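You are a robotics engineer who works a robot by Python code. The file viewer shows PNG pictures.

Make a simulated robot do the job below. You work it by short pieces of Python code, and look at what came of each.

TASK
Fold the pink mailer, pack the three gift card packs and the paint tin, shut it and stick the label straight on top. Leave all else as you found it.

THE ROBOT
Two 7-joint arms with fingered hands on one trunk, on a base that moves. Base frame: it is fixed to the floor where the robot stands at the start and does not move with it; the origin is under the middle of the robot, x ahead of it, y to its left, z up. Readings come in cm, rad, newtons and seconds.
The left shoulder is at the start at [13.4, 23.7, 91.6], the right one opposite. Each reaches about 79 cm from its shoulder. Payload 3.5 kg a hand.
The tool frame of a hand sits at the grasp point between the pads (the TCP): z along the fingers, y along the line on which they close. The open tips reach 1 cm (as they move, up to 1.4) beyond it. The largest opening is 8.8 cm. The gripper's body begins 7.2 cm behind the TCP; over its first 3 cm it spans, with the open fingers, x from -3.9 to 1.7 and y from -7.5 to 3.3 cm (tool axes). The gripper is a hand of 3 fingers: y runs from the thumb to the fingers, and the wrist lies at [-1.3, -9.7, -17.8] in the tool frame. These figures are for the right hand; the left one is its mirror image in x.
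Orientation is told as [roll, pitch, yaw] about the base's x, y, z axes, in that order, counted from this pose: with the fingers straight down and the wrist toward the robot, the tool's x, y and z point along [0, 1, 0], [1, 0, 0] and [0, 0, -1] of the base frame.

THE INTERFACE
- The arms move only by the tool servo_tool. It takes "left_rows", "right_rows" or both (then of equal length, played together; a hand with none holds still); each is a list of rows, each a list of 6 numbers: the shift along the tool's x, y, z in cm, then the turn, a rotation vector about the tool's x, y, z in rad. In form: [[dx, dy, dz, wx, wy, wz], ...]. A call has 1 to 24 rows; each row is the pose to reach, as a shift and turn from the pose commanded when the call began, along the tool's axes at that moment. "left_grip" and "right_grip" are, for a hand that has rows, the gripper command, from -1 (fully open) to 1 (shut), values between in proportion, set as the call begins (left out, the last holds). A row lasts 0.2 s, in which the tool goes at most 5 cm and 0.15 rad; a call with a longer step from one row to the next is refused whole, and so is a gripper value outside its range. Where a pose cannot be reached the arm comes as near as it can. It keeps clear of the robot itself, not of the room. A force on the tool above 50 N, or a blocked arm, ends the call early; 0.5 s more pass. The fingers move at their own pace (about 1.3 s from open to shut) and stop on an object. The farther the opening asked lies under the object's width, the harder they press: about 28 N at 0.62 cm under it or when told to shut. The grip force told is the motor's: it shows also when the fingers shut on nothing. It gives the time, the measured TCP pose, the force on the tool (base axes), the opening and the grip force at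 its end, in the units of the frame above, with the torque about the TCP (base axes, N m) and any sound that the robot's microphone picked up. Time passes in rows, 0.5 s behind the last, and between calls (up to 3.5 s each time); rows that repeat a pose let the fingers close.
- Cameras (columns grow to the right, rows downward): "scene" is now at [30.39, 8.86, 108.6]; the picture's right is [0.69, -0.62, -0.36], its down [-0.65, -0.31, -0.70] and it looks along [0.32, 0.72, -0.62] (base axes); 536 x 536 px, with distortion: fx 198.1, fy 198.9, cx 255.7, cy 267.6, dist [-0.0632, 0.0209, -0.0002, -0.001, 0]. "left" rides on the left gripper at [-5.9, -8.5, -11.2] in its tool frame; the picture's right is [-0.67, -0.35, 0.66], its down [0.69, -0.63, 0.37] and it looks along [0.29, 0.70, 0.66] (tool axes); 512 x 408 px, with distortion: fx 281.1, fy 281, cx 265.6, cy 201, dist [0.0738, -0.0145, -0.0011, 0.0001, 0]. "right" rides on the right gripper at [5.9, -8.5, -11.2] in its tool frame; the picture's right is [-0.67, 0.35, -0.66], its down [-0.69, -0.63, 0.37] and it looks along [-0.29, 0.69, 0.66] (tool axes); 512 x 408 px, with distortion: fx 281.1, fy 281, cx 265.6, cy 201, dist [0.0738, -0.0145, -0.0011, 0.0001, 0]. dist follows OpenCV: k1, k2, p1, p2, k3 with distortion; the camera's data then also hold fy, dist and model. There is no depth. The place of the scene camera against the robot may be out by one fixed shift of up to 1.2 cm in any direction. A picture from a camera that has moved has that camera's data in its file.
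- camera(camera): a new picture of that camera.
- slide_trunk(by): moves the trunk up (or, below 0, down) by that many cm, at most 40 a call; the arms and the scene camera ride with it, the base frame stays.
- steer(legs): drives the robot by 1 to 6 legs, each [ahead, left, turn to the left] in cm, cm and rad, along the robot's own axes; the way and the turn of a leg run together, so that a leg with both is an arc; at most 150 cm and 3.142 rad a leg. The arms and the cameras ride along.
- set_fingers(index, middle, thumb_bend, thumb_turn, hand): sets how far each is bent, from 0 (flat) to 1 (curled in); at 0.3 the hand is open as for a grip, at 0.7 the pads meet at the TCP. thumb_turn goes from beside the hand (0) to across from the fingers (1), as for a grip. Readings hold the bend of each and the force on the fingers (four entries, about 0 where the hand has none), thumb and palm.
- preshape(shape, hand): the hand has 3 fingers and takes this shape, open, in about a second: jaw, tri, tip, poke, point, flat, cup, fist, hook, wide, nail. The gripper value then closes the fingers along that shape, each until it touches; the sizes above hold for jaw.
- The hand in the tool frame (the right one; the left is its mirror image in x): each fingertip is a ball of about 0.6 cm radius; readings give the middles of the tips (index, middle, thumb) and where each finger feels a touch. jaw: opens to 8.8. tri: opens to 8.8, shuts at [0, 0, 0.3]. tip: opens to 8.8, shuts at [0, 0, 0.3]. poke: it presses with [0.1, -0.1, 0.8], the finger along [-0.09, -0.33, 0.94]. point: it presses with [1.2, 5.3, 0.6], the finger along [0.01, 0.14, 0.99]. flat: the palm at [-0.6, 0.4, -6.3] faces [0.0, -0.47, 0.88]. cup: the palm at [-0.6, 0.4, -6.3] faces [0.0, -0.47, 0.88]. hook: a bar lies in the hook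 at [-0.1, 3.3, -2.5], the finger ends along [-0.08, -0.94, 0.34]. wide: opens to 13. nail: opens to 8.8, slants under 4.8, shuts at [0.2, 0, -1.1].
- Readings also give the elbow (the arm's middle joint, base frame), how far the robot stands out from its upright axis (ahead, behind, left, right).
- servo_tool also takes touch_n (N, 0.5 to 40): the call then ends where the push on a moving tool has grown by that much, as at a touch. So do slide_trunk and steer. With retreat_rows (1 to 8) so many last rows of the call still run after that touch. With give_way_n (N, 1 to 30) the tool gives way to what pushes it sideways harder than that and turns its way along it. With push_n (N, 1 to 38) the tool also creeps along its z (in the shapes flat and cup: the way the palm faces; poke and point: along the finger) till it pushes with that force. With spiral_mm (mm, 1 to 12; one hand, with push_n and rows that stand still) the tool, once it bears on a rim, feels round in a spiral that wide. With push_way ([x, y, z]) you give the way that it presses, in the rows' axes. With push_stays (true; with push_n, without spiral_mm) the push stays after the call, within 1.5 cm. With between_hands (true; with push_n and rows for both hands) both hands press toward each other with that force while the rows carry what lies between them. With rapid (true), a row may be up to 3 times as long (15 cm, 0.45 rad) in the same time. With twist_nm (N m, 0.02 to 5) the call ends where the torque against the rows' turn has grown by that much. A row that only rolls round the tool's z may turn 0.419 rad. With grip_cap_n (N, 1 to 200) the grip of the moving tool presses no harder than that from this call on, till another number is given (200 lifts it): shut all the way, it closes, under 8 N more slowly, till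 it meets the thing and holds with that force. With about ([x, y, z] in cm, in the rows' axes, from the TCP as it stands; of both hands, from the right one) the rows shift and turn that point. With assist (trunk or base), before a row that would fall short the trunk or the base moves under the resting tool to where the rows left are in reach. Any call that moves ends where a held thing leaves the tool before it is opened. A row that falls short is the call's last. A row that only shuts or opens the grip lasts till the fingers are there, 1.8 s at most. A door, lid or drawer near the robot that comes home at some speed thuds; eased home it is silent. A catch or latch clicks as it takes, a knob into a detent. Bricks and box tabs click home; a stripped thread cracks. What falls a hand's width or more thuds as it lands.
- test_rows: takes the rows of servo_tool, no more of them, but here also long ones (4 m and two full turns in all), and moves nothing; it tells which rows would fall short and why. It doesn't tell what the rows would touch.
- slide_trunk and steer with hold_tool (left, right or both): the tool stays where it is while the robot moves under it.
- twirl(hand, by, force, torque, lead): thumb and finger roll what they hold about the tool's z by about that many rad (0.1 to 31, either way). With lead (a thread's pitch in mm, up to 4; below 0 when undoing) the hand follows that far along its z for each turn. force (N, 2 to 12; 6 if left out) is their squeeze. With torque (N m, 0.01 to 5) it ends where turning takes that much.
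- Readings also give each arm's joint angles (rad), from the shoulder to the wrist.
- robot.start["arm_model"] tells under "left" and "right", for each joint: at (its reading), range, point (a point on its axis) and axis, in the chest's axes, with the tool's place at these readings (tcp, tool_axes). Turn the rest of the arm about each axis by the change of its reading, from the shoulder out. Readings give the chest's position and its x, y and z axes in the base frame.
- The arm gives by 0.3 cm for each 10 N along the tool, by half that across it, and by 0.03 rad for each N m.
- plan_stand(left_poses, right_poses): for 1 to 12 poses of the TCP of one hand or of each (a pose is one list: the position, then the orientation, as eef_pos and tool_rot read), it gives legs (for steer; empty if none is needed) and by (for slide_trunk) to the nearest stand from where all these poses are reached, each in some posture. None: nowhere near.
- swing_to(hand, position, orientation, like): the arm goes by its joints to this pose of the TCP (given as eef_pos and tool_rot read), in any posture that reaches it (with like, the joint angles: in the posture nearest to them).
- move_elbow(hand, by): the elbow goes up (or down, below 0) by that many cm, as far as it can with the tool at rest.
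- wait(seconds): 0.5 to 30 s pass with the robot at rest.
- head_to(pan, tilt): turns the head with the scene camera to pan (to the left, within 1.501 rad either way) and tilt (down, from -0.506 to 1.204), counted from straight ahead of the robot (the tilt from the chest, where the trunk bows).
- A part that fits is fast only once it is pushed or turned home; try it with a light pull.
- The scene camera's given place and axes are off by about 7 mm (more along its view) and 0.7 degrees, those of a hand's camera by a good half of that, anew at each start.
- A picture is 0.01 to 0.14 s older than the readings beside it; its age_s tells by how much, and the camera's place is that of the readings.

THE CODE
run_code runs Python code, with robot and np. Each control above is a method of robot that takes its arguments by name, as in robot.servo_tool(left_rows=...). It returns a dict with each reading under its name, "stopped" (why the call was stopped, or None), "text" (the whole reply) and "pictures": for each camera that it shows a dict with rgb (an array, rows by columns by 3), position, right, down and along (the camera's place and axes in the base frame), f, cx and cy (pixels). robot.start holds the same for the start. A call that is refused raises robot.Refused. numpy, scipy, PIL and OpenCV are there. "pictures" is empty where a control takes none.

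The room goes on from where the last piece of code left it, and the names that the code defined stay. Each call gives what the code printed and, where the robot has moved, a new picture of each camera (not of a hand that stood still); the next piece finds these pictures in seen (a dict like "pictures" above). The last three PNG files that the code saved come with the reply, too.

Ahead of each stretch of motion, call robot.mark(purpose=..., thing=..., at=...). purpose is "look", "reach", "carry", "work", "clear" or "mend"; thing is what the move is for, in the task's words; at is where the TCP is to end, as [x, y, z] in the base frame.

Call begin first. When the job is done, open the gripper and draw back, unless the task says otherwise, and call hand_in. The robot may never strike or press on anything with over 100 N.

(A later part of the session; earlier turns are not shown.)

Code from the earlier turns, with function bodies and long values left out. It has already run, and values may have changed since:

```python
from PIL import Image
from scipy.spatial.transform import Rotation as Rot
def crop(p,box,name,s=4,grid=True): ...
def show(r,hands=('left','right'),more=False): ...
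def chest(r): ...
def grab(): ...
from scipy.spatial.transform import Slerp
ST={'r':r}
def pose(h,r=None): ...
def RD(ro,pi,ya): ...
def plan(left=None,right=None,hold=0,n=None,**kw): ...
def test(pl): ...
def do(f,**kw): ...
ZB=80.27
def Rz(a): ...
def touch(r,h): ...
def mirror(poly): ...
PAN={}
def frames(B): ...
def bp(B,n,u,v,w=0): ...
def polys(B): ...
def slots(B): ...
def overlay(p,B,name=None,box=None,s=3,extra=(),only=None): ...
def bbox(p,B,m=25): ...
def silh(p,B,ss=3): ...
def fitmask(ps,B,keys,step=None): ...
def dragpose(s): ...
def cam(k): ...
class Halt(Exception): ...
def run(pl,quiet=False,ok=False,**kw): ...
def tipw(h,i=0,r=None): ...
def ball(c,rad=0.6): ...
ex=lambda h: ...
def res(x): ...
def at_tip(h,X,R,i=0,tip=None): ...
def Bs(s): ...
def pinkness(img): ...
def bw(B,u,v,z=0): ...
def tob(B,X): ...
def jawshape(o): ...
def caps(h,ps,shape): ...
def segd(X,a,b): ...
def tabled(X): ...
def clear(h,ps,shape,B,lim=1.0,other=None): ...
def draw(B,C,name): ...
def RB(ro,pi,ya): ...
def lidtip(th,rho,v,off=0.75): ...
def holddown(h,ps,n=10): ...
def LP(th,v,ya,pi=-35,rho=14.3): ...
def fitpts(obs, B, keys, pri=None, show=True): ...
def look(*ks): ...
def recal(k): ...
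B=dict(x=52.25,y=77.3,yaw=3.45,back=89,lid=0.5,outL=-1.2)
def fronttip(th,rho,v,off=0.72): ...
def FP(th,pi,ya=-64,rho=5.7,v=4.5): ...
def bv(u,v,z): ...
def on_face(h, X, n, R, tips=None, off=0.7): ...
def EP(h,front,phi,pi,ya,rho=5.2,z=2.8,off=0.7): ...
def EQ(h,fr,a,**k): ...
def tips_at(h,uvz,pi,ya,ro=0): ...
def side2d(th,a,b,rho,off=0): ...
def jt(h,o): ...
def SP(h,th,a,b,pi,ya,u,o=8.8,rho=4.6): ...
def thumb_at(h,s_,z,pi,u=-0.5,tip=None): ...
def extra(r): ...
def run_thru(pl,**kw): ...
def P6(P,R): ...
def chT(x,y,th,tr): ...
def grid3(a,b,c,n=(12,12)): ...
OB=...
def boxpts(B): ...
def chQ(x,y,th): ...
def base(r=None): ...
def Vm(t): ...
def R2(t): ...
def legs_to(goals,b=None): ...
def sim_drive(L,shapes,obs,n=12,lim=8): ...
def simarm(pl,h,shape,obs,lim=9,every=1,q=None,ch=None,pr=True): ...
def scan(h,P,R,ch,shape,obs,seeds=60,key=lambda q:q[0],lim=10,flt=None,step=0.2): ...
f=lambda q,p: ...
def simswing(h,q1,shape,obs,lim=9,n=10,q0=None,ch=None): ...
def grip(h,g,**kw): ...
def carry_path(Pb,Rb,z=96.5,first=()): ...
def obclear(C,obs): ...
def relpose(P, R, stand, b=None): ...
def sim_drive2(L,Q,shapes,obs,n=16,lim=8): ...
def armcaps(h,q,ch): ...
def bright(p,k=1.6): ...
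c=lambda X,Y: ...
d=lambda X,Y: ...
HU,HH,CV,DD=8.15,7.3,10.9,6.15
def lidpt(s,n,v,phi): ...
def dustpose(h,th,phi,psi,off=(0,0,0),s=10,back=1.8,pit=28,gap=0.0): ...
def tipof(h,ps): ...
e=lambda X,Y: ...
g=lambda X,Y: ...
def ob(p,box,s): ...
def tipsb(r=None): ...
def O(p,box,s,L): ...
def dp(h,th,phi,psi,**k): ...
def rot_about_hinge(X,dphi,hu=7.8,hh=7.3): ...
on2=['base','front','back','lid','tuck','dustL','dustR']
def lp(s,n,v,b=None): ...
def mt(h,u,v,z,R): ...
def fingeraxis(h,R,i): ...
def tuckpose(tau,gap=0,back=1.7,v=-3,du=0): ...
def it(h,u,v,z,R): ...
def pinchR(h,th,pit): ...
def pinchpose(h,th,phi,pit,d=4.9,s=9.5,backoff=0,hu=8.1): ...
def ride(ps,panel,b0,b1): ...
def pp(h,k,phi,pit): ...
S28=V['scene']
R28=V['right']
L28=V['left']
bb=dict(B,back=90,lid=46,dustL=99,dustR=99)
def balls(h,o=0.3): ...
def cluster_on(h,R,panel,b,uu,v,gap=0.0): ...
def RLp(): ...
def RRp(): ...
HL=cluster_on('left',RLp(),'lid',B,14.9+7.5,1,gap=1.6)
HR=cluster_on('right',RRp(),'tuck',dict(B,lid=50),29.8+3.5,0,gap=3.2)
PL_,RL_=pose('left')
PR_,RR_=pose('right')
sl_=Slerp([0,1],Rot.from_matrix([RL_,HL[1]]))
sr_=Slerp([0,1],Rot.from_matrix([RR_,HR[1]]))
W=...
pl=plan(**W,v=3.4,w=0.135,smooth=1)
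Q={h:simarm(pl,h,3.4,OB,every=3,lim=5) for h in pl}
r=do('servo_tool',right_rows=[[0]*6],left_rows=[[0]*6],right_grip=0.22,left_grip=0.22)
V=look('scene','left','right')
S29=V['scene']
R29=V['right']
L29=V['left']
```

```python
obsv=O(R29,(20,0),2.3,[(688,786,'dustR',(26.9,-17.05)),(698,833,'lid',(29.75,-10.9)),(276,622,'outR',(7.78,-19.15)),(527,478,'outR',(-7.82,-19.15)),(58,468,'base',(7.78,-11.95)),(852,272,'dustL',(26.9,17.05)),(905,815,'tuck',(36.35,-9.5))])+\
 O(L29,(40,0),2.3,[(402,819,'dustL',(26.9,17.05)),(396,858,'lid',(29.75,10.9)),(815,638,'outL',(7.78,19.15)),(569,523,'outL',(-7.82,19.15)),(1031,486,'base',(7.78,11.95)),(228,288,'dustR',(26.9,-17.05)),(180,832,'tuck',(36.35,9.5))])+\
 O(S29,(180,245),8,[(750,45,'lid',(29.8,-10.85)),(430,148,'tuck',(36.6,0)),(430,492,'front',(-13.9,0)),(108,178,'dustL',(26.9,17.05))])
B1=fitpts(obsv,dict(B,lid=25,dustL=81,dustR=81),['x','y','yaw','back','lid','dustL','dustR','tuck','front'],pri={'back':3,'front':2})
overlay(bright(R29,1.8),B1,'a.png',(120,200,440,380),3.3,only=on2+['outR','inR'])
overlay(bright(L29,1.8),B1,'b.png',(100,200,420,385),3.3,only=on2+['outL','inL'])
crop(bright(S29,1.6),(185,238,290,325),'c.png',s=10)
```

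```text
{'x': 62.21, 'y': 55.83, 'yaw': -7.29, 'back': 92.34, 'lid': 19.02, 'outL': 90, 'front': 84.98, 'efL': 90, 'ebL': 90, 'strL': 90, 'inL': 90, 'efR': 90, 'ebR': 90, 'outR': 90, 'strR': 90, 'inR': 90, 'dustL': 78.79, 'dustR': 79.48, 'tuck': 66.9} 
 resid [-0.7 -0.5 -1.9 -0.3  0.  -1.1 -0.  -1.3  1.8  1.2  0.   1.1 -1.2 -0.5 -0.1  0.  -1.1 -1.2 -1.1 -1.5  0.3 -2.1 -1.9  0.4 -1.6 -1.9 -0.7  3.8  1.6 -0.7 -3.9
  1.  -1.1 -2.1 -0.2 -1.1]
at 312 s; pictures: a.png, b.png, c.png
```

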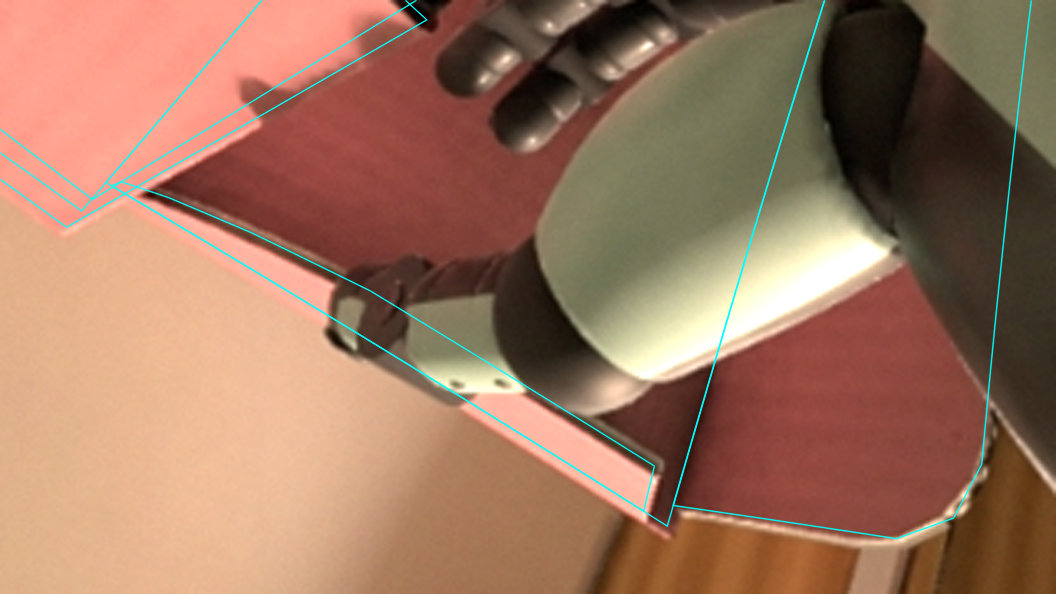

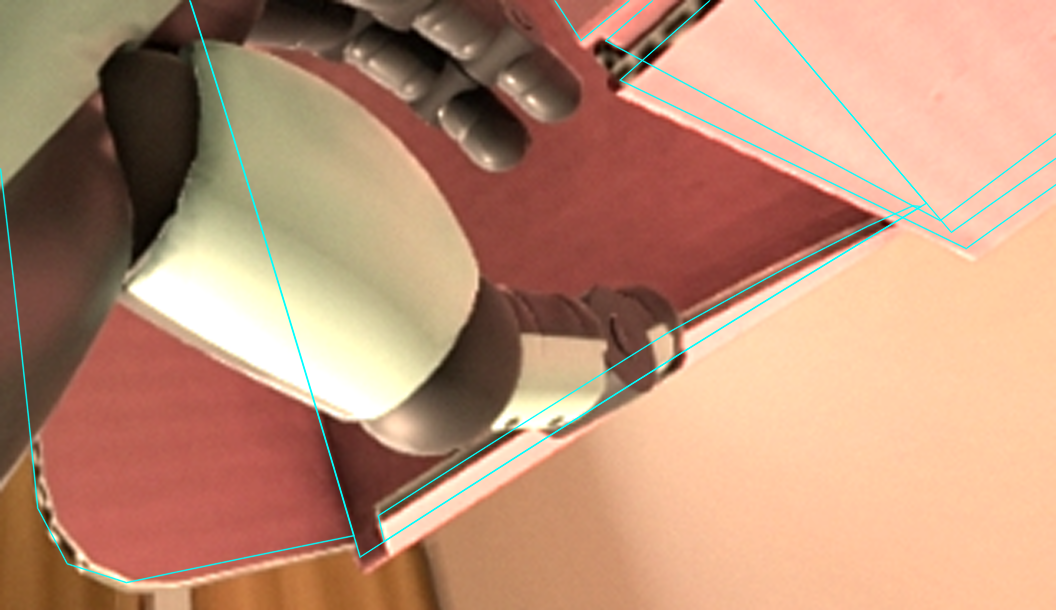

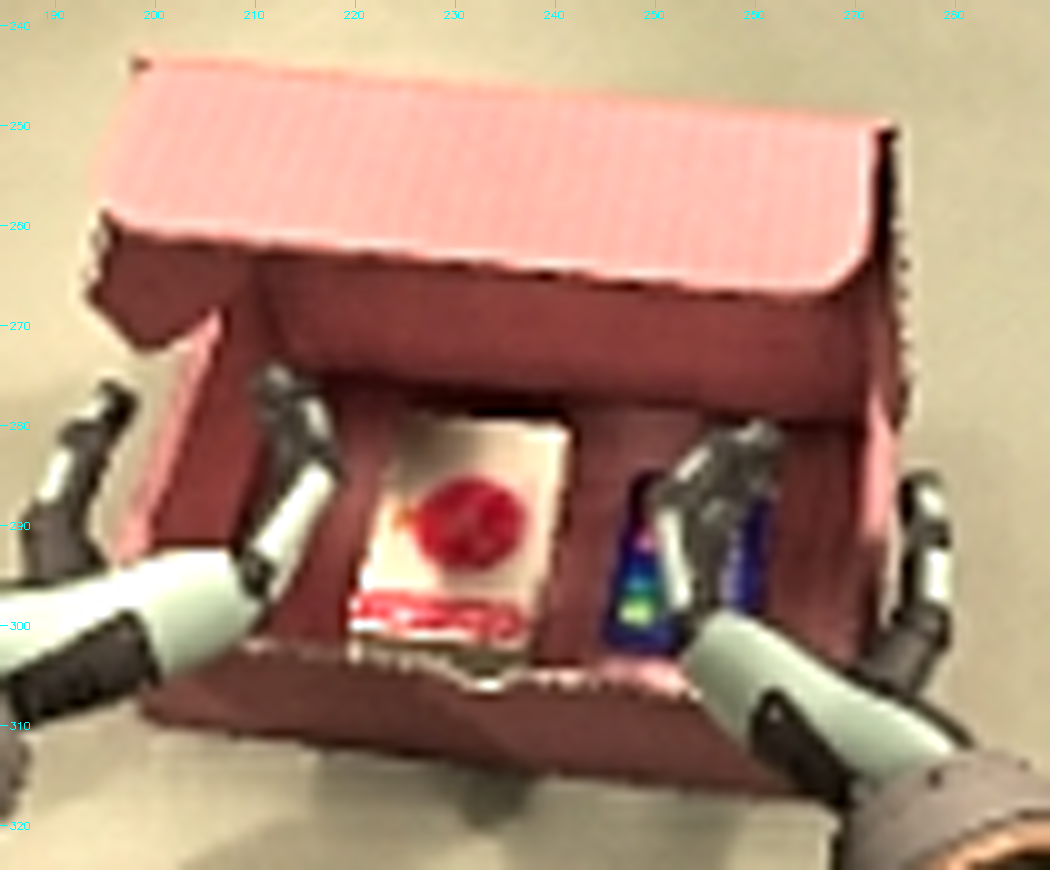

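```python
B.update(B1);B.update(x=62.1,back=91.5,lid=19.9)
def pq(h,th,phi,pit,backoff=0,thr=None):
    P,R=pinchpose(h,th,phi,pit,d=4.6,s=10.0,backoff=backoff,hu=7.5)
    return (P,R if thr is None else pinchR(h,thr,pit))
W={h:[pq(h,79,21.4,8,backoff=2.8,thr=88),pq(h,79,21.4,11,thr=84)] for h in ('left','right')}
pl=plan(**W,v=1.5,smooth=1)
for a_,c_ in zip(pl['left'],pl['right']): print(np.round(tob(B,c_[0]),1),clear('left',a_,3.4,B,0.7),clear('right',c_,3.3,B,0.7))
t=test(pl);assert 'every row' in t['text']
robot.mark(purpose='mend',thing='pink mailer',at=[float(v) for v in pl['right'][-1][0]])
r=run(pl)
r=do('servo_tool',right_rows=[[0]*6],left_rows=[[0]*6],right_grip=1,left_grip=1,grip_cap_n=11);show(r,more=True)
```

```text
[ -2.6 -10.5  11.3] [] []
[ -2.8 -11.   12.4] [] []
[ -2.9 -11.5  13.6] [] []
[ -2.8 -12.   14.6] [] []
[ -2.2 -12.1  15.1] [] []
[ -1.2 -11.9  15.1] [] []
[ -0.4 -11.8  15. ] [] []
7 rows: every row is in reach
left fingertips at the last pose, as now bent (base frame): [[62.9, 65.3, 94.7], [63.1, 65.2, 96.2], [63.9, 69.9, 95.3]]
right fingertips at the last pose, as now bent (base frame): [[60.6, 46.5, 94.6], [60.9, 46.5, 96.0], [60.5, 41.8, 95.1]]
t 313.6 stopped None
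left pos [63.15, 67.65, 95.26] rot [1.377, 0.002, -1.8] F [-0.1, 0.3, -0.3] open 3.63 gf 0.0 ff [0.1, 0.1, 0.0, 0.0, 0.0, 0.0]
   q [1.196, 1.208, -1.82, 1.923, 1.452, 0.691, -1.951] elbow [36.52, 98.34, 119.73] tips [[-0.54, 2.31, 0.28], [0.97, 2.3, 0.35], [0.01, -2.41, 0.14]] T [0.02, -0.02, 0.0]
right pos [60.28, 44.2, 94.98] rot [-1.379, 0.004, 1.544] F [0.4, 0.6, 0.4] open 3.31 gf 0.1 ff [0.0, 0.0, 0.0, 0.0, 0.0, 0.0]
   q [1.152, 0.906, -1.745, 2.082, -0.44, -1.114, 0.89] elbow [40.41, 10.18, 114.13] tips [[0.51, 2.3, 0.41], [-1.02, 2.32, 0.26], [0.01, -2.42, 0.31]] T [0.01, 0.01, -0.01]
  | left joints allow a turn about the tool's z of: [0.873, -5.061] | right joints allow a turn about the tool's z of: [2.618, -2.094]
   miss left [-0.094  0.093  0.027] 0.2
   miss right [ 0.025  0.008 -0.253] 0.3
t 316.2 stopped None
left pos [63.17, 67.61, 95.26] rot [1.377, 0.002, -1.8] F [0.3, -1.0, 0.4] open 0.61 gf 10.5 ff [5.6, 2.9, 0.1, 0.0, 7.0, 0.1]
   q [1.196, 1.208, -1.819, 1.923, 1.454, 0.691, -1.953] elbow [36.52, 98.34, 119.73] tips [[-0.63, 0.81, 0.26], [0.98, 1.04, 0.28], [-0.01, -0.16, 0.14]] T [-0.02, -0.04, -0.01]
right pos [60.28, 44.24, 94.99] rot [-1.379, 0.004, 1.546] F [-0.2, 2.1, 0.0] open 0.08 gf 11.0 ff [6.7, 3.8, 0.0, 0.1, 8.7, 0.0]
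   q [1.154, 0.904, -1.745, 2.082, -0.438, -1.114, 0.888] elbow [40.26, 10.21, 114.52] tips [[0.56, 0.48, 0.31], [-0.88, 0.75, 0.35], [0.07, -0.48, 0.19]] T [0.0, 0.01, -0.01]
  | left joints allow a turn about the tool's z of: [0.873, -5.061] | right joints allow a turn about the tool's z of: [2.618, -2.094]
at 316 s; pictures: scene, right, left
```

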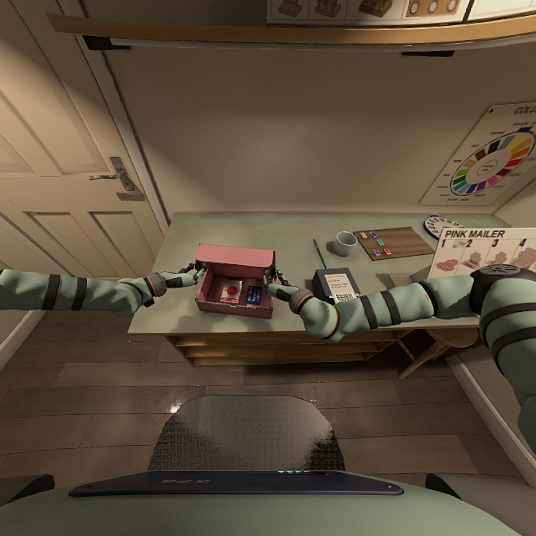

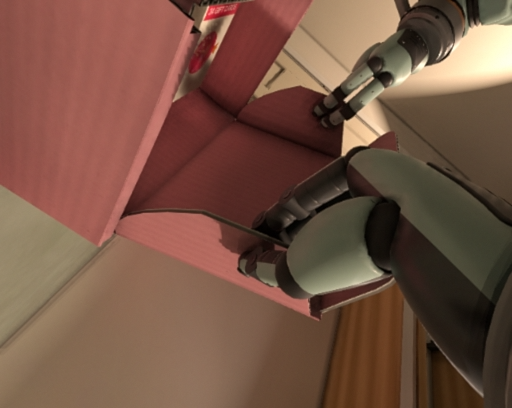

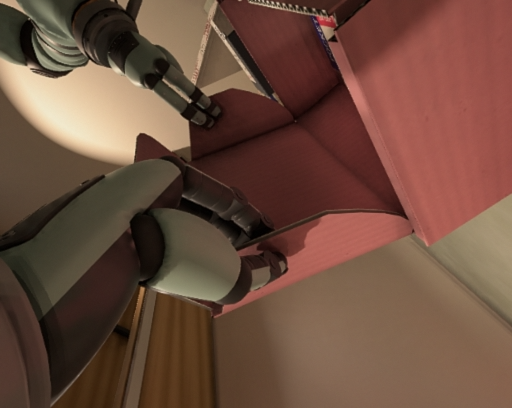

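```python
print(B)
show(ST['r'])
```

```text
{'x': 62.1, 'y': 55.83, 'yaw': -7.29, 'back': 91.5, 'lid': 19.9, 'outL': 90, 'front': 84.98, 'efL': 90, 'ebL': 90, 'strL': 90, 'inL': 90, 'efR': 90, 'ebR': 90, 'outR': 90, 'strR': 90, 'inR': 90, 'dustL': 78.79, 'dustR': 79.48, 'tuck': 66.9}
t 316.2 stopped None
left pos [63.17, 67.61, 95.26] rot [1.377, 0.002, -1.8] F [0.3, -1.0, 0.4] open 0.61 gf 10.5 ff [5.6, 2.9, 0.1, 0.0, 7.0, 0.1]
right pos [60.28, 44.24, 94.99] rot [-1.379, 0.004, 1.546] F [-0.2, 2.1, 0.0] open 0.08 gf 11.0 ff [6.7, 3.8, 0.0, 0.1, 8.7, 0.0]
  | left joints allow a turn about the tool's z of: [0.873, -5.061] | right joints allow a turn about the tool's z of: [2.618, -2.094]
at 316 s; pictures: none, as the robot has not moved
```

```python
P=look('scene','left','right')
S30,L30,R30=P['scene'],P['left'],P['right']
overlay(S30,B,'s.png',box=(150,150,400,380),s=4,only=on2)
Image.fromarray(np.hstack([L30['rgb'],R30['rgb']])).resize((2048,816)).save('lr.png')
for h in ('left','right'):
    print(h,pose(h)[0],pq(h,79,21.4,11,thr=84)[0])
print(CV,HH,PAN)
```

```text
left [63.17 67.61 95.26] [63.244 67.557 95.233]
right [60.28 44.24 94.99] [60.255 44.192 95.233]
10.9 7.3 {'base': (None, None, None, [(-7.65, -11.85), (7.62, -11.85), (7.62, 11.85), (-7.65, 11.85)]), 'front': ('base', (-7.65, 0), (0, 1), [(-7.65, 11.5), (-14.95, 11.5), (-14.95, 1.1), (-14.2, 0.8), (-13.9, 0), (-14.2, -0.8), (-14.95, -1.1), (-14.95, -11.5), (-7.65, -11.5)]), 'back': ('base', (7.62, 0), (0, -1), [(7.62, 11.5), (14.9, 11.5), (14.9, -11.5), (7.62, -11.5)]), 'lid': ('back', (14.9, 0), (0, -1), [(14.9, 10.7), (29.8, 10.7), (29.8, -10.7), (14.9, -10.7)]), 'tuck': ('lid', (29.8, 0), (0, -1), [(29.8, 10.25), (35.2, 10.2), (36.2, 9.7), (36.6, 8.7), (36.6, -8.7), (36.2, -9.7), (35.2, -10.2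), (29.8, -10.25)]), 'efL': ('front', (0, 11.5), (1, 0), [(-8.0, 11.5), (-8.05, 18.3), (-8.4, 18.75), (-13.2, 18.75), (-14.45, 16.3), (-14.8, 11.5)]), 'ebL': ('back', (0, 11.5), (1, 0), [(7.95, 11.5), (8.0, 18.3), (8.35, 18.75), (13.15, 18.75), (14.4, 16.3), (14.7, 11.5)]), 'outL': ('base', (0, 11.85), (1, 0), [(-7.82, 11.85), (-7.82, 19.15), (7.78, 19.15), (7.78, 11.85)]), 'strL': ('outL', (0, 19.15), (1, 0), [(-7.45, 19.15), (-7.45, 19.85), (7.4, 19.85), (7.4, 19.15)]), 'inL': ('strL', (0, 19.85), (1, 0), [(-7.45, 19.85), (-7.1, 26.9), (7.0, 26.9), (7.4, 19.85)]), 'dustL': ('lid', (0, 10.7), (1, 0), [(15.05, 10.7), (15.6, 12.3), (17, 14), (19, 15.7), (21.4, 17.05), (26.9, 17.05), (29.2, 10.7)]), 'efR': ('front', (0, -11.5), (-1, 0), [(-8.0, -11.5), (-8.05, -18.3), (-8.4, -18.75), (-13.2, -18.75), (-14.45, -16.3), (-14.8, -11.5)]), 'ebR': ('back', (0, -11.5), (-1, 0), [(7.95, -11.5), (8.0, -18.3), (8.35, -18.75), (13.15, -18.75), (14.4, -16.3), (14.7, -11.5)]), 'outR': ('base', (0, -11.85), (-1, 0), [(-7.82, -11.85), (-7.82, -19.15), (7.78, -19.15), (7.78, -11.85)]), 'strR': ('outR', (0, -19.15), (-1, 0), [(-7.45, -19.15), (-7.45, -19.85), (7.4, -19.85), (7.4, -19.15)]), 'inR': ('strR', (0, -19.85), (-1, 0), [(-7.45, -19.85), (-7.1, -26.9), (7.0, -26.9), (7.4, -19.85)]), 'dustR': ('lid', (0, -10.7), (-1, 0), [(15.05, -10.7), (15.6, -12.3), (17, -14), (19, -15.7), (21.4, -17.05), (26.9, -17.05), (29.2, -10.7)])}
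at 316 s; pictures: s.png
```

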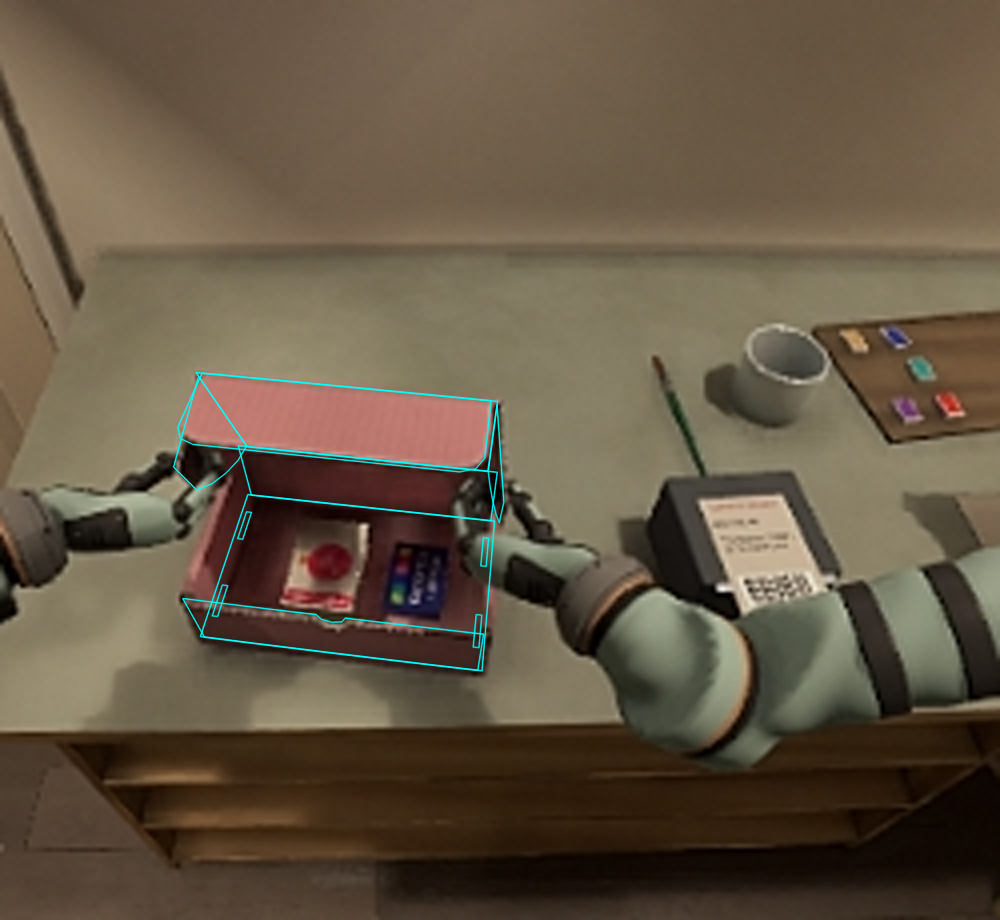

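View lr.png

```text
The path lr.png is not an absolute path, it should start with `/`. Maybe you meant /lr.png?
```

```python
Image.fromarray(np.hstack([L30['rgb'],R30['rgb']])).resize((2048,816)).save('lr2.png')
def bstate(phi,th,tau):
    b=dict(B);b['lid']=phi-(B['back']-90);b['dustL']=b['dustR']=th;b['tuck']=tau;return b
wl=[pq('left',93,23,11),pq('left',93,36,8),pq('left',93,50,3)]
wr=[pq('right',96,23,11),pq('right',96,36,8),pq('right',96,50,3)]
pl=plan(left=wl,right=wr,v=1.2,w=0.08,smooth=1)
print(len(pl['left']))
test(pl)
for ph,th,pit in ((23,96,11),(36,96,8),(50,96,3)):
    b=bstate(ph,th,65)
    for h in ('left','right'):
        print(ph,h,np.round(tob(B,pq(h,th,ph,pit)[0]),1),[c for c in clear(h,pq(h,th,ph,pit),0.5,b,0.8) if not c[1].startswith('dust')])
    print('tuck tip',np.round(tob(B,bp(b,'tuck',36.6,0)),1),'lid edge',np.round(tob(B,bp(b,'lid',29.8,0)),1),'flap corners',np.round(tob(B,bp(b,'dustL',21.4,17.05)),1),np.round(tob(B,bp(b,'dustL',26.9,17.05)),1))
```

```text
8
8 rows: every row is in reach
left fingertips at the last pose, as now bent (base frame): [[60.6, 65.8, 89.9], [60.7, 65.6, 91.4], [60.5, 66.9, 90.5]]
right fingertips at the last pose, as now bent (base frame): [[58.1, 46.3, 90.1], [58.2, 46.4, 91.5], [57.8, 45.3, 90.6]]
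23 left [-0.6 10.4 14.7] []
23 right [ -0.6 -10.4  14.7] []
tuck tip [-5.2  0.  21.2] lid edge [ 1.6  0.  21. ] flap corners [-0.9 10.  10.8] [-3.1 10.  15.9]
36 left [-2.1 10.4 12.7] []
36 right [ -2.1 -10.4  12.7] []
tuck tip [-8.  0. 18.] lid edge [-1.3  0.  19.3] flap corners [-1.5 10.   8.8] [-4.7 10.  13.3]
50 left [-3.1 10.4 10.2] []
50 right [ -3.1 -10.4  10.2] []
tuck tip [-10.1   0.   14. ] lid edge [-4.   0.  16.9] flap corners [-1.6 10.   6.6] [-5.8 10.  10.2]
at 316 s; pictures: scene
```

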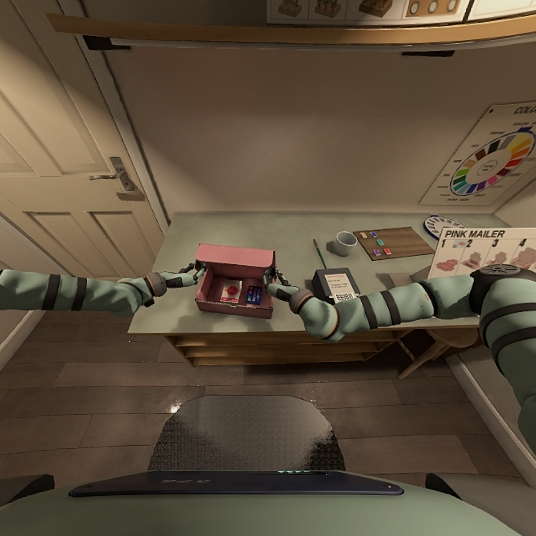

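```python
import os
print(os.getcwd())
overlay(L30,B,'l.png',s=2,only=on2)
overlay(R30,B,'r.png',s=2,only=on2)
```

```text
/workdir/runs/start0
at 316 s; pictures: l.png, r.png
```

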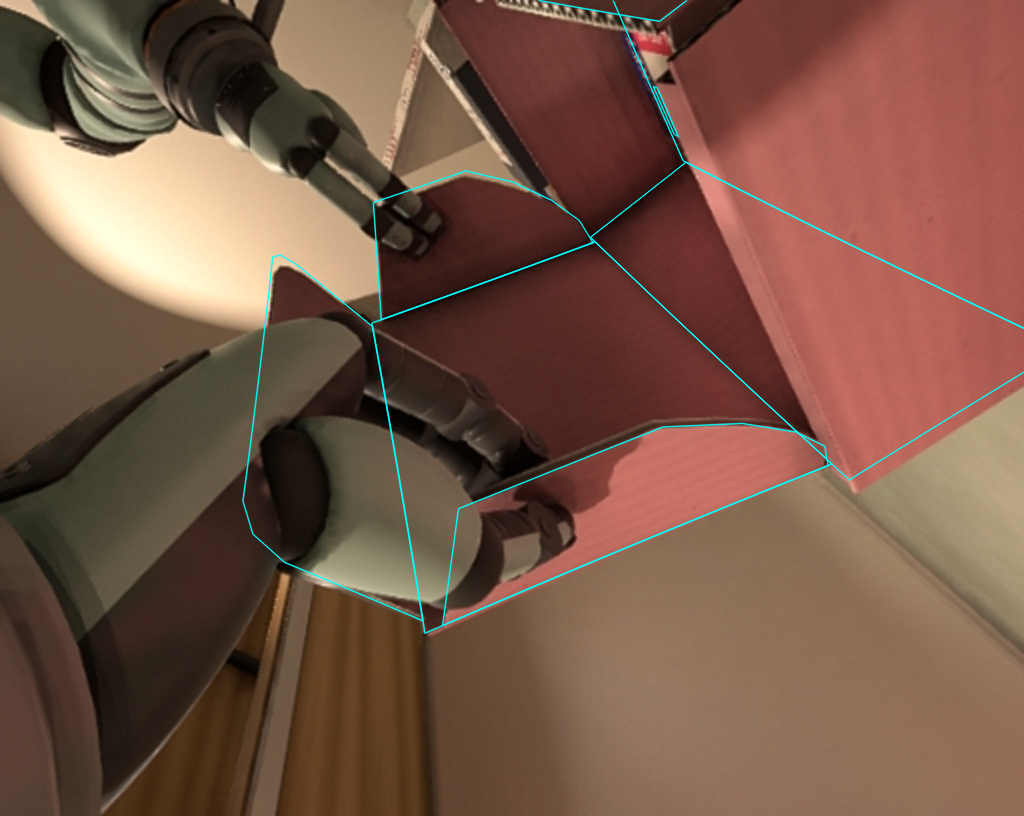

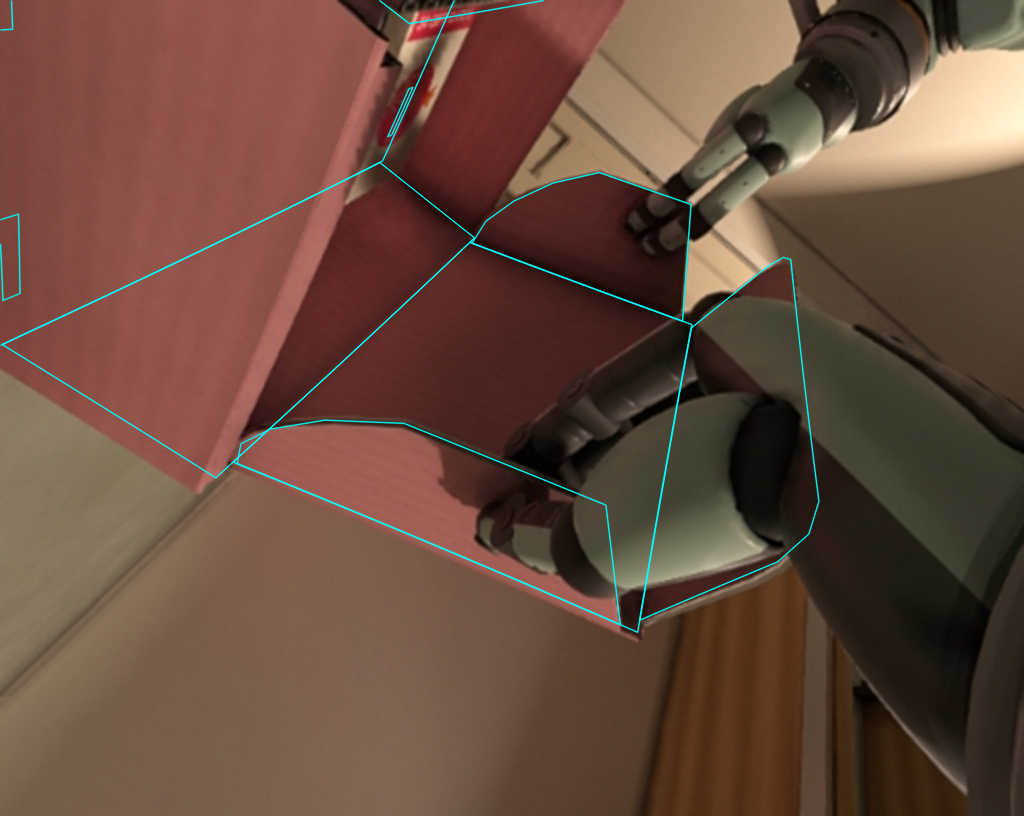

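```python
wl=[pq('left',94,25,11),pq('left',94,38,7),pq('left',94,52,3)]
wr=[pq('right',97,25,11),pq('right',97,38,7),pq('right',97,52,3)]
pl=plan(left=wl,right=wr,v=1.0,w=0.07,smooth=1)
print(len(pl['left']))
robot.mark(purpose='work',thing='pink mailer lid with its dust flaps',at=[float(x) for x in wr[-1][0]])
r=run(pl)
tipsb()
P=look('scene','left','right')
S31,L31,R31=P['scene'],P['left'],P['right']
b=bstate(52,97,66)
overlay(L31,b,'l.png',s=2,only=on2)
overlay(R31,b,'r.png',s=2,only=on2)
overlay(S31,b,'s.png',box=(170,210,320,340),s=6,only=on2)
```

```text
10
t 318.7 stopped None
left pos [60.19, 66.74, 90.25] rot [1.52, -0.001, -1.625] F [0.6, 0.8, 4.9] open 0.55 gf 10.4 ff [5.8, 1.5, 0.0, 0.0, 8.7, 0.1]
   q [0.942, 1.049, -1.754, 1.888, 1.515, 1.026, -2.454] elbow [36.05, 96.99, 112.08] tips [[-0.63, 0.81, 0.26], [0.91, 0.87, 0.24], [-0.01, -0.16, 0.14]] T [-0.03, -0.06, 0.0]
right pos [57.7, 45.96, 90.47] rot [-1.517, 0.004, 1.32] F [-0.2, -1.4, -0.7] open 0.14 gf 11.0 ff [6.2, 2.2, 0.0, 0.0, 9.9, 0.0]
   q [0.916, 0.641, -1.696, 1.918, -0.424, -1.529, 0.86] elbow [38.55, 15.2, 105.15] tips [[0.54, 0.63, 0.27], [-0.9, 0.51, 0.15], [0.1, -0.65, 0.14]] T [0.0, -0.04, -0.01]
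  | left joints allow a turn about the tool's z of: [0.349, -5.061] | right joints allow a turn about the tool's z of: [1.92, -3.142]
   miss left [-0.073  0.01   0.139] 0.2
   miss right [ 0.077 -0.019  0.341] 0.3
left index [-2.99  9.79  9.34] touch [[-3.03, 10.08, 9.42], [-2.98, 10.13, 10.92], [-3.22, 10.39, 9.98]]
right index [-2.8  -9.76  9.64] touch [[-2.76, -10.23, 9.52], [-2.86, -10.27, 11.14], [-2.96, -10.52, 10.14]]
at 319 s; pictures: scene, right, left, l.png, r.png, s.png
```

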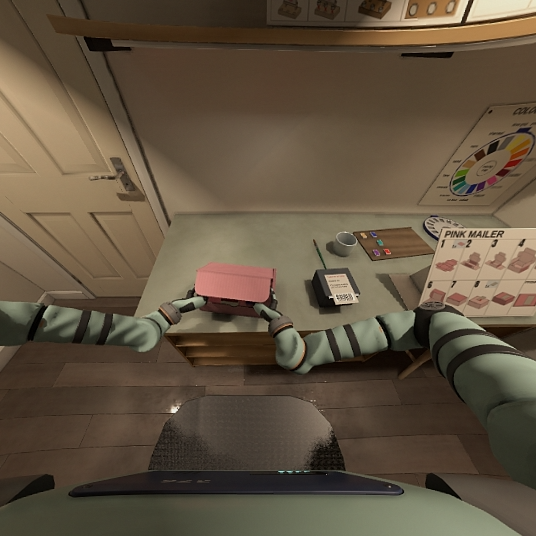

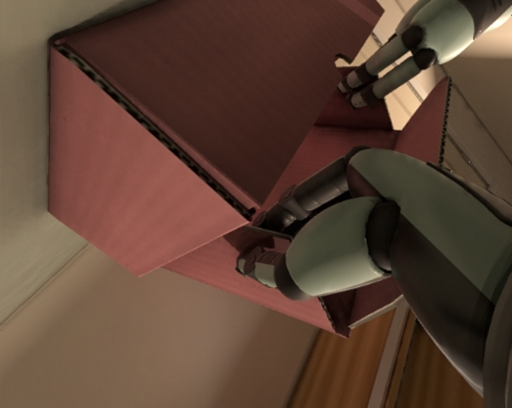

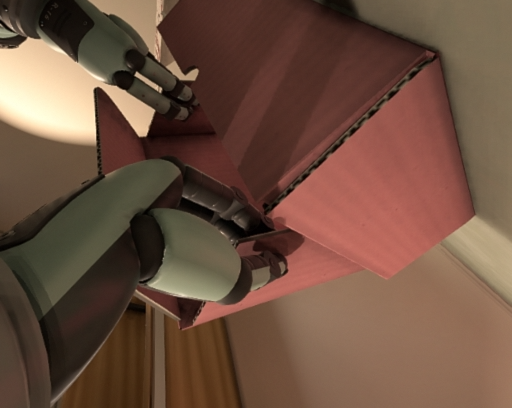

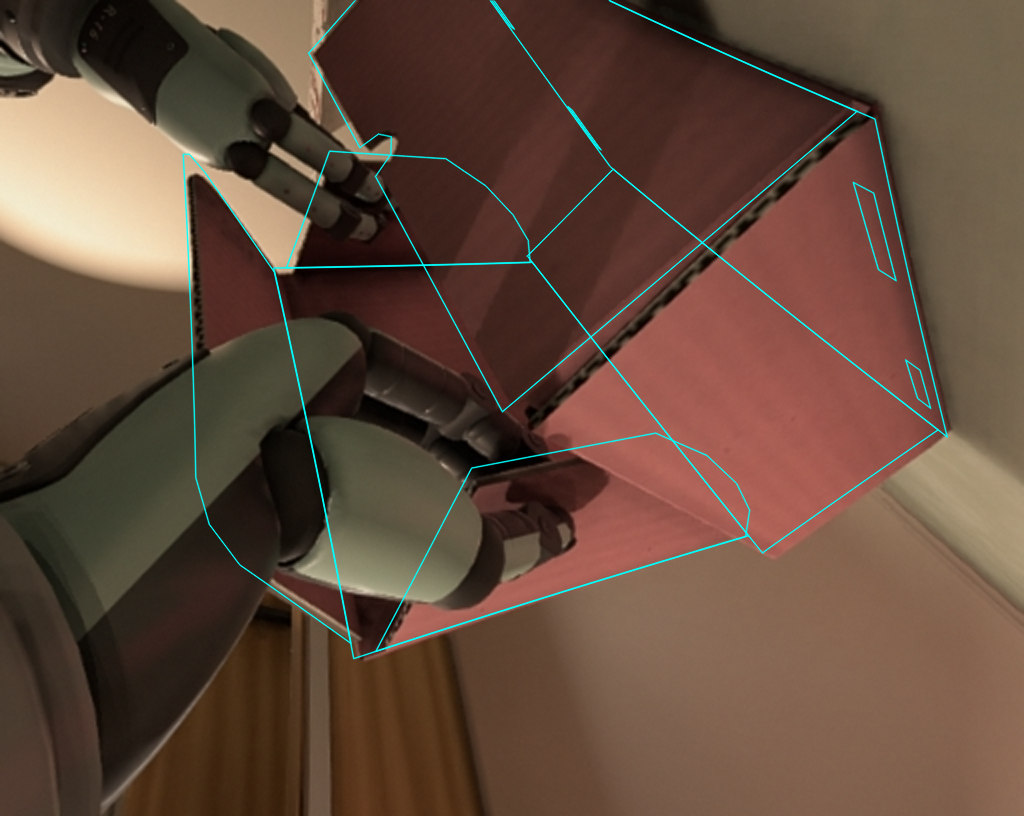

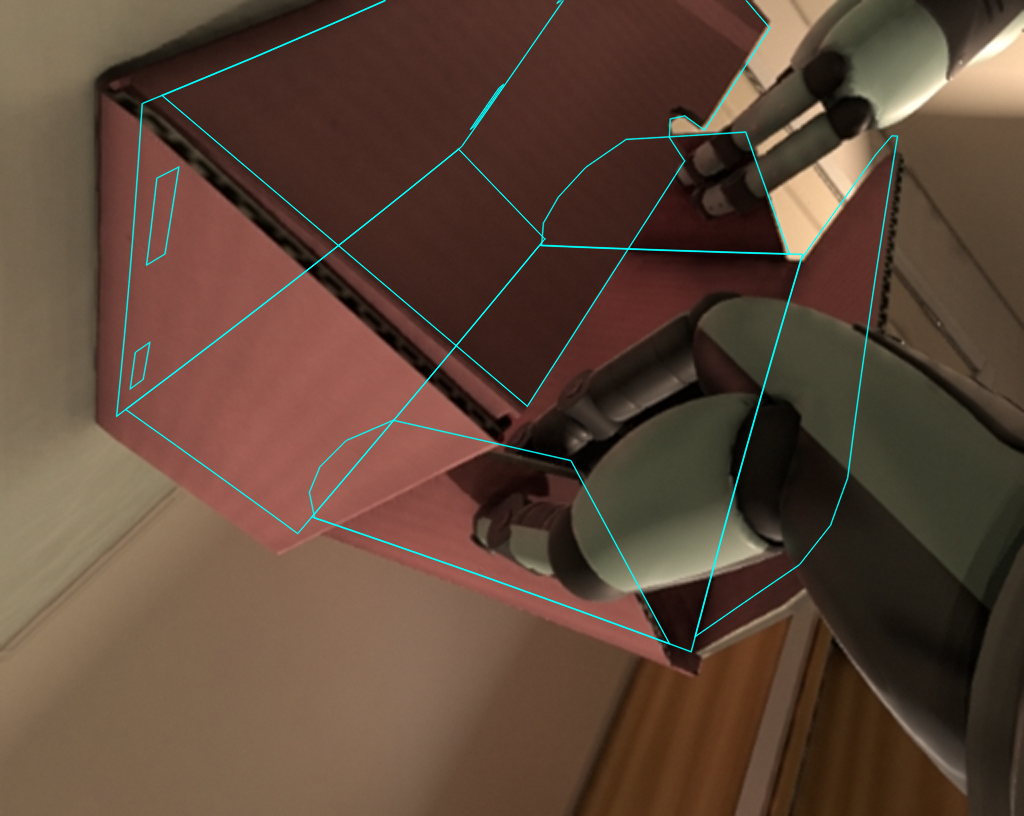

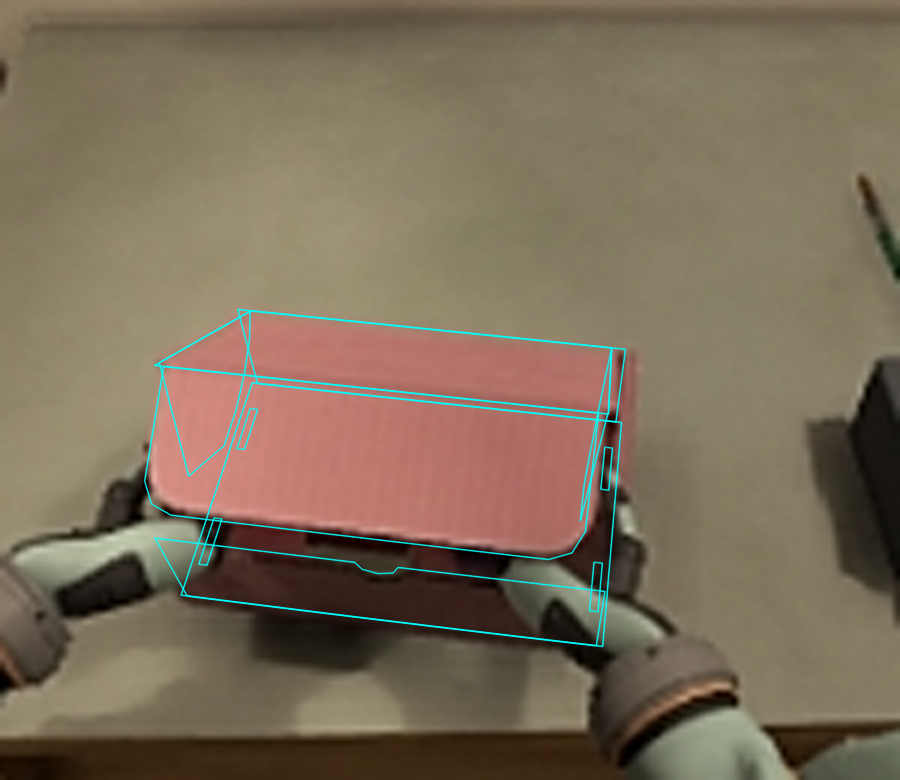

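```python
full=(0,0,512,408)
obs=O(L31,full,2,[(275,272,'lid',(29.8,-10.7)),(311,53,'front',(-14.95,-11.5)),(947,436,'base',(7.62,11.85)),(772,555,'outL',(7.78,19.15)),(870,110,'base',(-7.65,11.85)),(352,660,'lid',(29.8,10.7)),(193,176,'tuck',(36.3,-9.5)),(390,140,'front',(-13.9,0))])
obs+=O(R31,full,2,[(800,258,'lid',(29.8,10.7)),(768,25,'front',(-14.95,11.5)),(281,550,'outR',(7.78,-19.15)),(100,418,'base',(7.62,-11.85)),(106,82,'base',(-7.65,-11.85)),(695,668,'lid',(29.8,-10.7)),(899,157,'tuck',(36.3,9.5)),(672,115,'front',(-13.9,0))])
b=fitpts(obs,bstate(52,97,66),['x','y','yaw','back','lid','front','tuck','z'])
overlay(L31,b,'l.png',s=2,only=on2)
overlay(R31,b,'r.png',s=2,only=on2)
overlay(S31,b,'s.png',box=(170,210,320,340),s=6,only=on2)
print(ZB)
```

```text
{'x': 62.03, 'y': 55.61, 'yaw': -7.49, 'back': 92.6, 'lid': 46.26, 'outL': 90, 'front': 85.01, 'efL': 90, 'ebL': 90, 'strL': 90, 'inL': 90, 'efR': 90, 'ebR': 90, 'outR': 90, 'strR': 90, 'inR': 90, 'dustL': 97, 'dustR': 97, 'tuck': 65.98, 'z': 80.12} 
 resid [-0.7  1.  -1.  -2.  -0.9 -2.5 -0.9 -0.3  1.  -1.4  0.1  0.2 -4.1 -2.5  0.5 -3.7 -0.1  2.9 -0.6  0.3  0.2 -1.6  1.8 -0.2  4.6  4.3 -1.3  0.1 -0.5 -0.2 -2.2
  0.3]
80.27
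at 319 s; pictures: l.png, r.png, s.png
```

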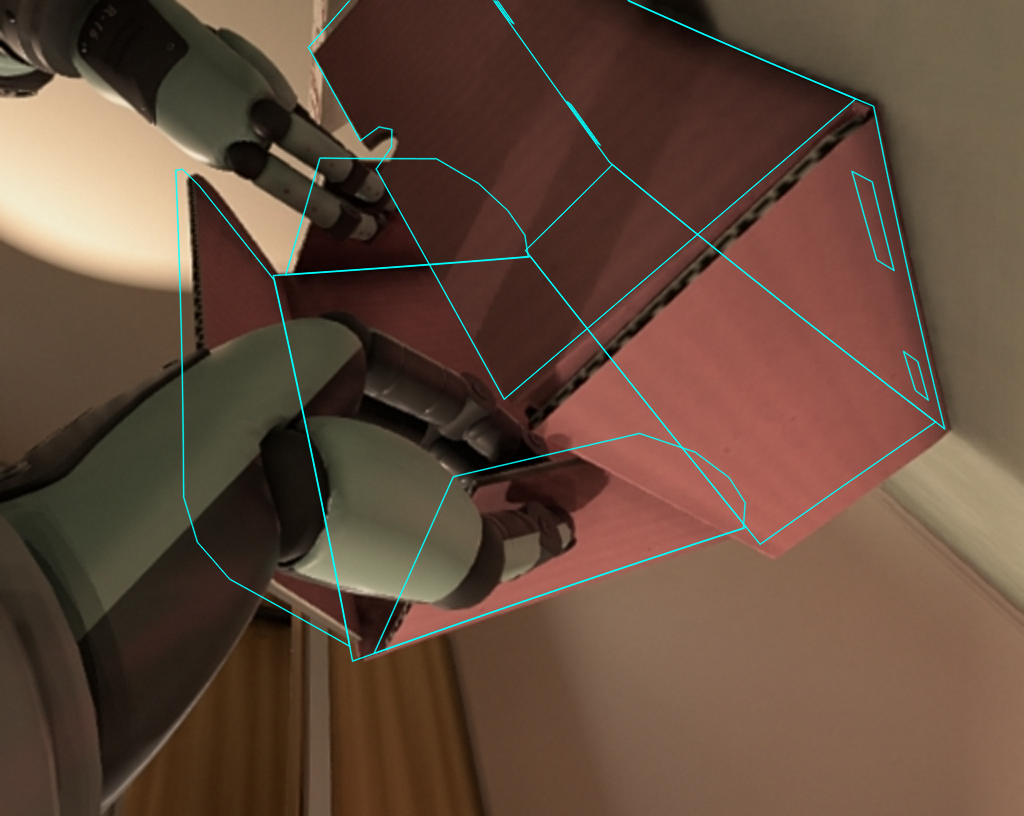

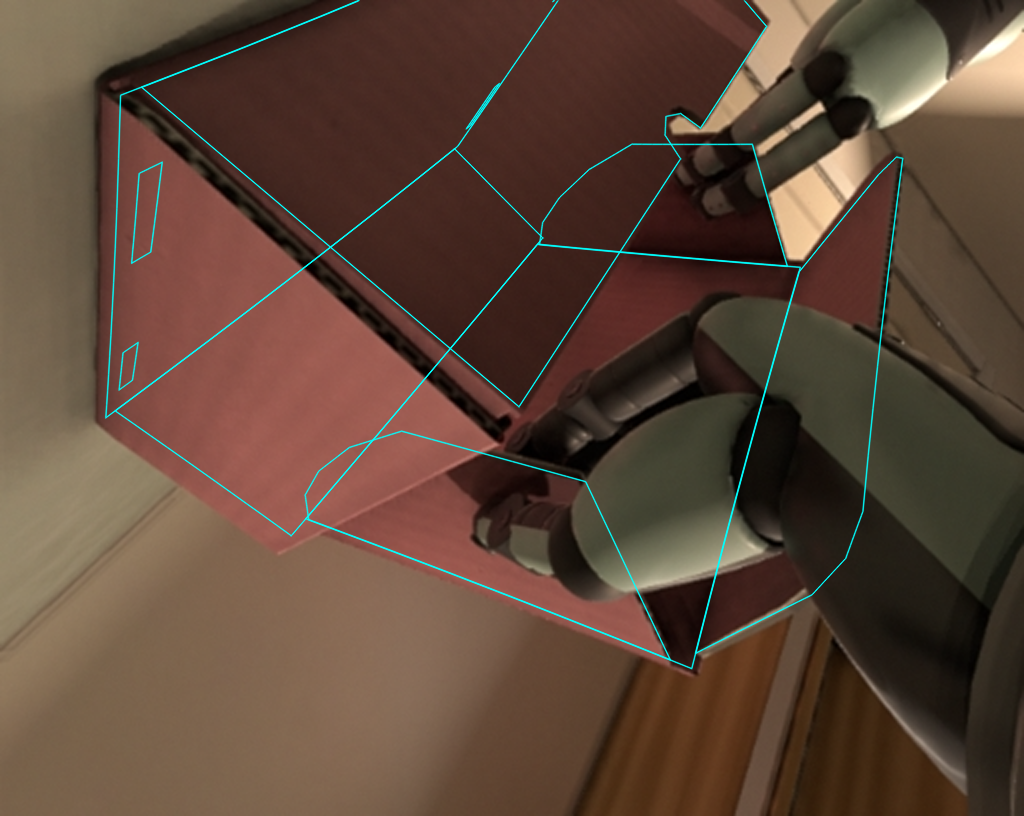

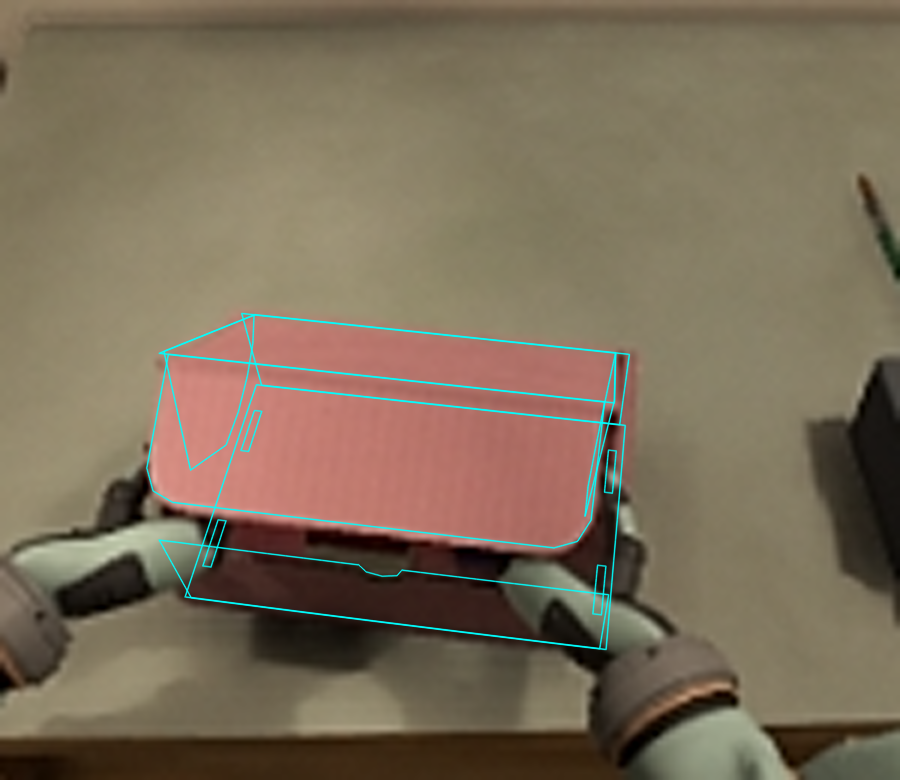

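```python
B.update(x=62.05,y=55.62,yaw=-7.45,back=92.3,lid=47.2,front=85.0,tuck=66,dustL=88,dustR=95)
def RLq(yaw=-78,lean=8): return Rz(B['yaw'])@Rot.from_euler('y',lean,degrees=True).as_matrix()@RD(0,0,yaw)
def bstate(phi,th,tau):
    b=dict(B);b['lid']=phi-(B['back']-90);b['dustL']=b['dustR']=th;b['tuck']=tau;return b
P0,R0=pose('left')
Rf=RLq()
print(np.round(Rz(-B['yaw'])@Rf,2))
sl=Slerp([0,1],Rot.from_matrix(np.array([R0,Rf])))
fin=cluster_on('left',Rf,'lid',B,22.4,1,1.2)
print(np.round(tob(B,P0),1),np.round(tob(B,fin[0]),1))
wA=[(P0-4.5*R0[:,2],R0),(bw(B,-8.5,14.5,11.5),sl(0.08).as_matrix()),(bw(B,-6,17.5,15),sl(0.3).as_matrix()),(bw(B,-1,16,21.5),sl(0.65).as_matrix()),(bw(B,4.3,7,19),sl(0.95).as_matrix()),fin]
pl=plan(left=wA,v=3.5,w=0.135,smooth=1)
print(len(pl['left']))
oth=caps('right',pose('right'),0.3)
for i,ps in enumerate(pl['left']):
    print(i,np.round(tob(B,ps[0]),1),clear('left',ps,3.0 if i<8 else 0.5,B,1.2,other=oth))
q=simarm(pl,'left',0.5,OB,lim=5,every=2)
test(pl)
```

```text
[[ 0.97  0.21 -0.14]
 [ 0.21 -0.98 -0.  ]
 [-0.14 -0.03 -0.99]]
[-3.3 10.8 10. ] [ 2.9  1.2 14.1]
17
0 [-5.3 10.8 10.1] [('thumb2', 'dustL', 1.2)]
1 [-7.3 11.7 10.6] [('idx2', 'dustL', 1.1)]
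2 [-8.1 13.7 11.4] [('mid1', 'tuck', 0.7), ('mid2', 'tuck', 0.9)]
3 [-7.7 15.4 12.6] [('mid1', 'tuck', 1.0)]
4 [-6.8 16.5 13.9] []
5 [-5.9 17.2 15.2] []
6 [-4.8 17.1 16.6] []
7 [-3.7 16.8 18. ] []
8 [-2.5 16.5 19.5] []
9 [-1.4 15.8 20.6] []
10 [-0.1 14.4 20.9] []
11 [ 1.2 12.2 20.4] []
12 [ 2.6  9.9 19.8] []
13 [ 3.6  7.5 18.8] []
14 [ 3.7  5.  17.2] []
15 [ 3.3  2.8 15.4] []
16 [ 2.9  1.2 14.1] []
0 [58.2 67.  90.4] err 0.0 q [ 0.91  1.07 -1.76  1.94  1.5   1.05 -2.49] elb [ 35.  98. 112.] {}
2 [55.8 70.2 91.7] err 0.0 q [ 0.95  1.24 -1.81  2.09  1.57  0.98 -2.42] elb [ 33. 100. 116.] {}
4 [57.4 72.9 94.1] err 0.0 q [ 1.17  1.4  -1.86  2.17  1.88  0.66 -2.19] elb [ 32. 102. 122.] {}
6 [59.5 73.2 96.8] err 0.0 q [ 1.47  1.44 -1.96  2.14  2.32  0.31 -2.06] elb [ 33. 101. 127.] {}
8 [61.7 72.3 99.8] err 0.0 q [ 1.84  1.34 -2.2   2.01  2.71 -0.01 -1.89] elb [ 36.  97. 133.] {}
10 [ 63.8  69.9 101.2] err 0.0 q [ 1.93  1.17 -2.19  1.79  2.8  -0.37 -1.48] elb [ 39.  93. 134.] {}
12 [ 65.9  65.  100.1] err 0.0 q [ 1.77  0.96 -1.96  1.47  2.8  -0.76 -1.08] elb [ 43.  89. 131.] {}
14 [66.4 60.1 97.5] err 0.0 q [ 1.64  0.76 -1.78  1.21  2.8  -1.01 -0.85] elb [ 46.  85. 126.] {}
16 [65.1 56.4 94.4] err 0.0 q [ 1.6   0.65 -1.79  1.15  2.8  -0.98 -0.82] elb [ 47.  82. 124.] {}
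17 rows: every row is in reach
left fingertips at the last pose, as now bent (base frame): [[64.6, 55.4, 94.1], [66.0, 55.5, 93.9], [65.1, 56.5, 94.2]]
at 319 s; pictures: scene
```

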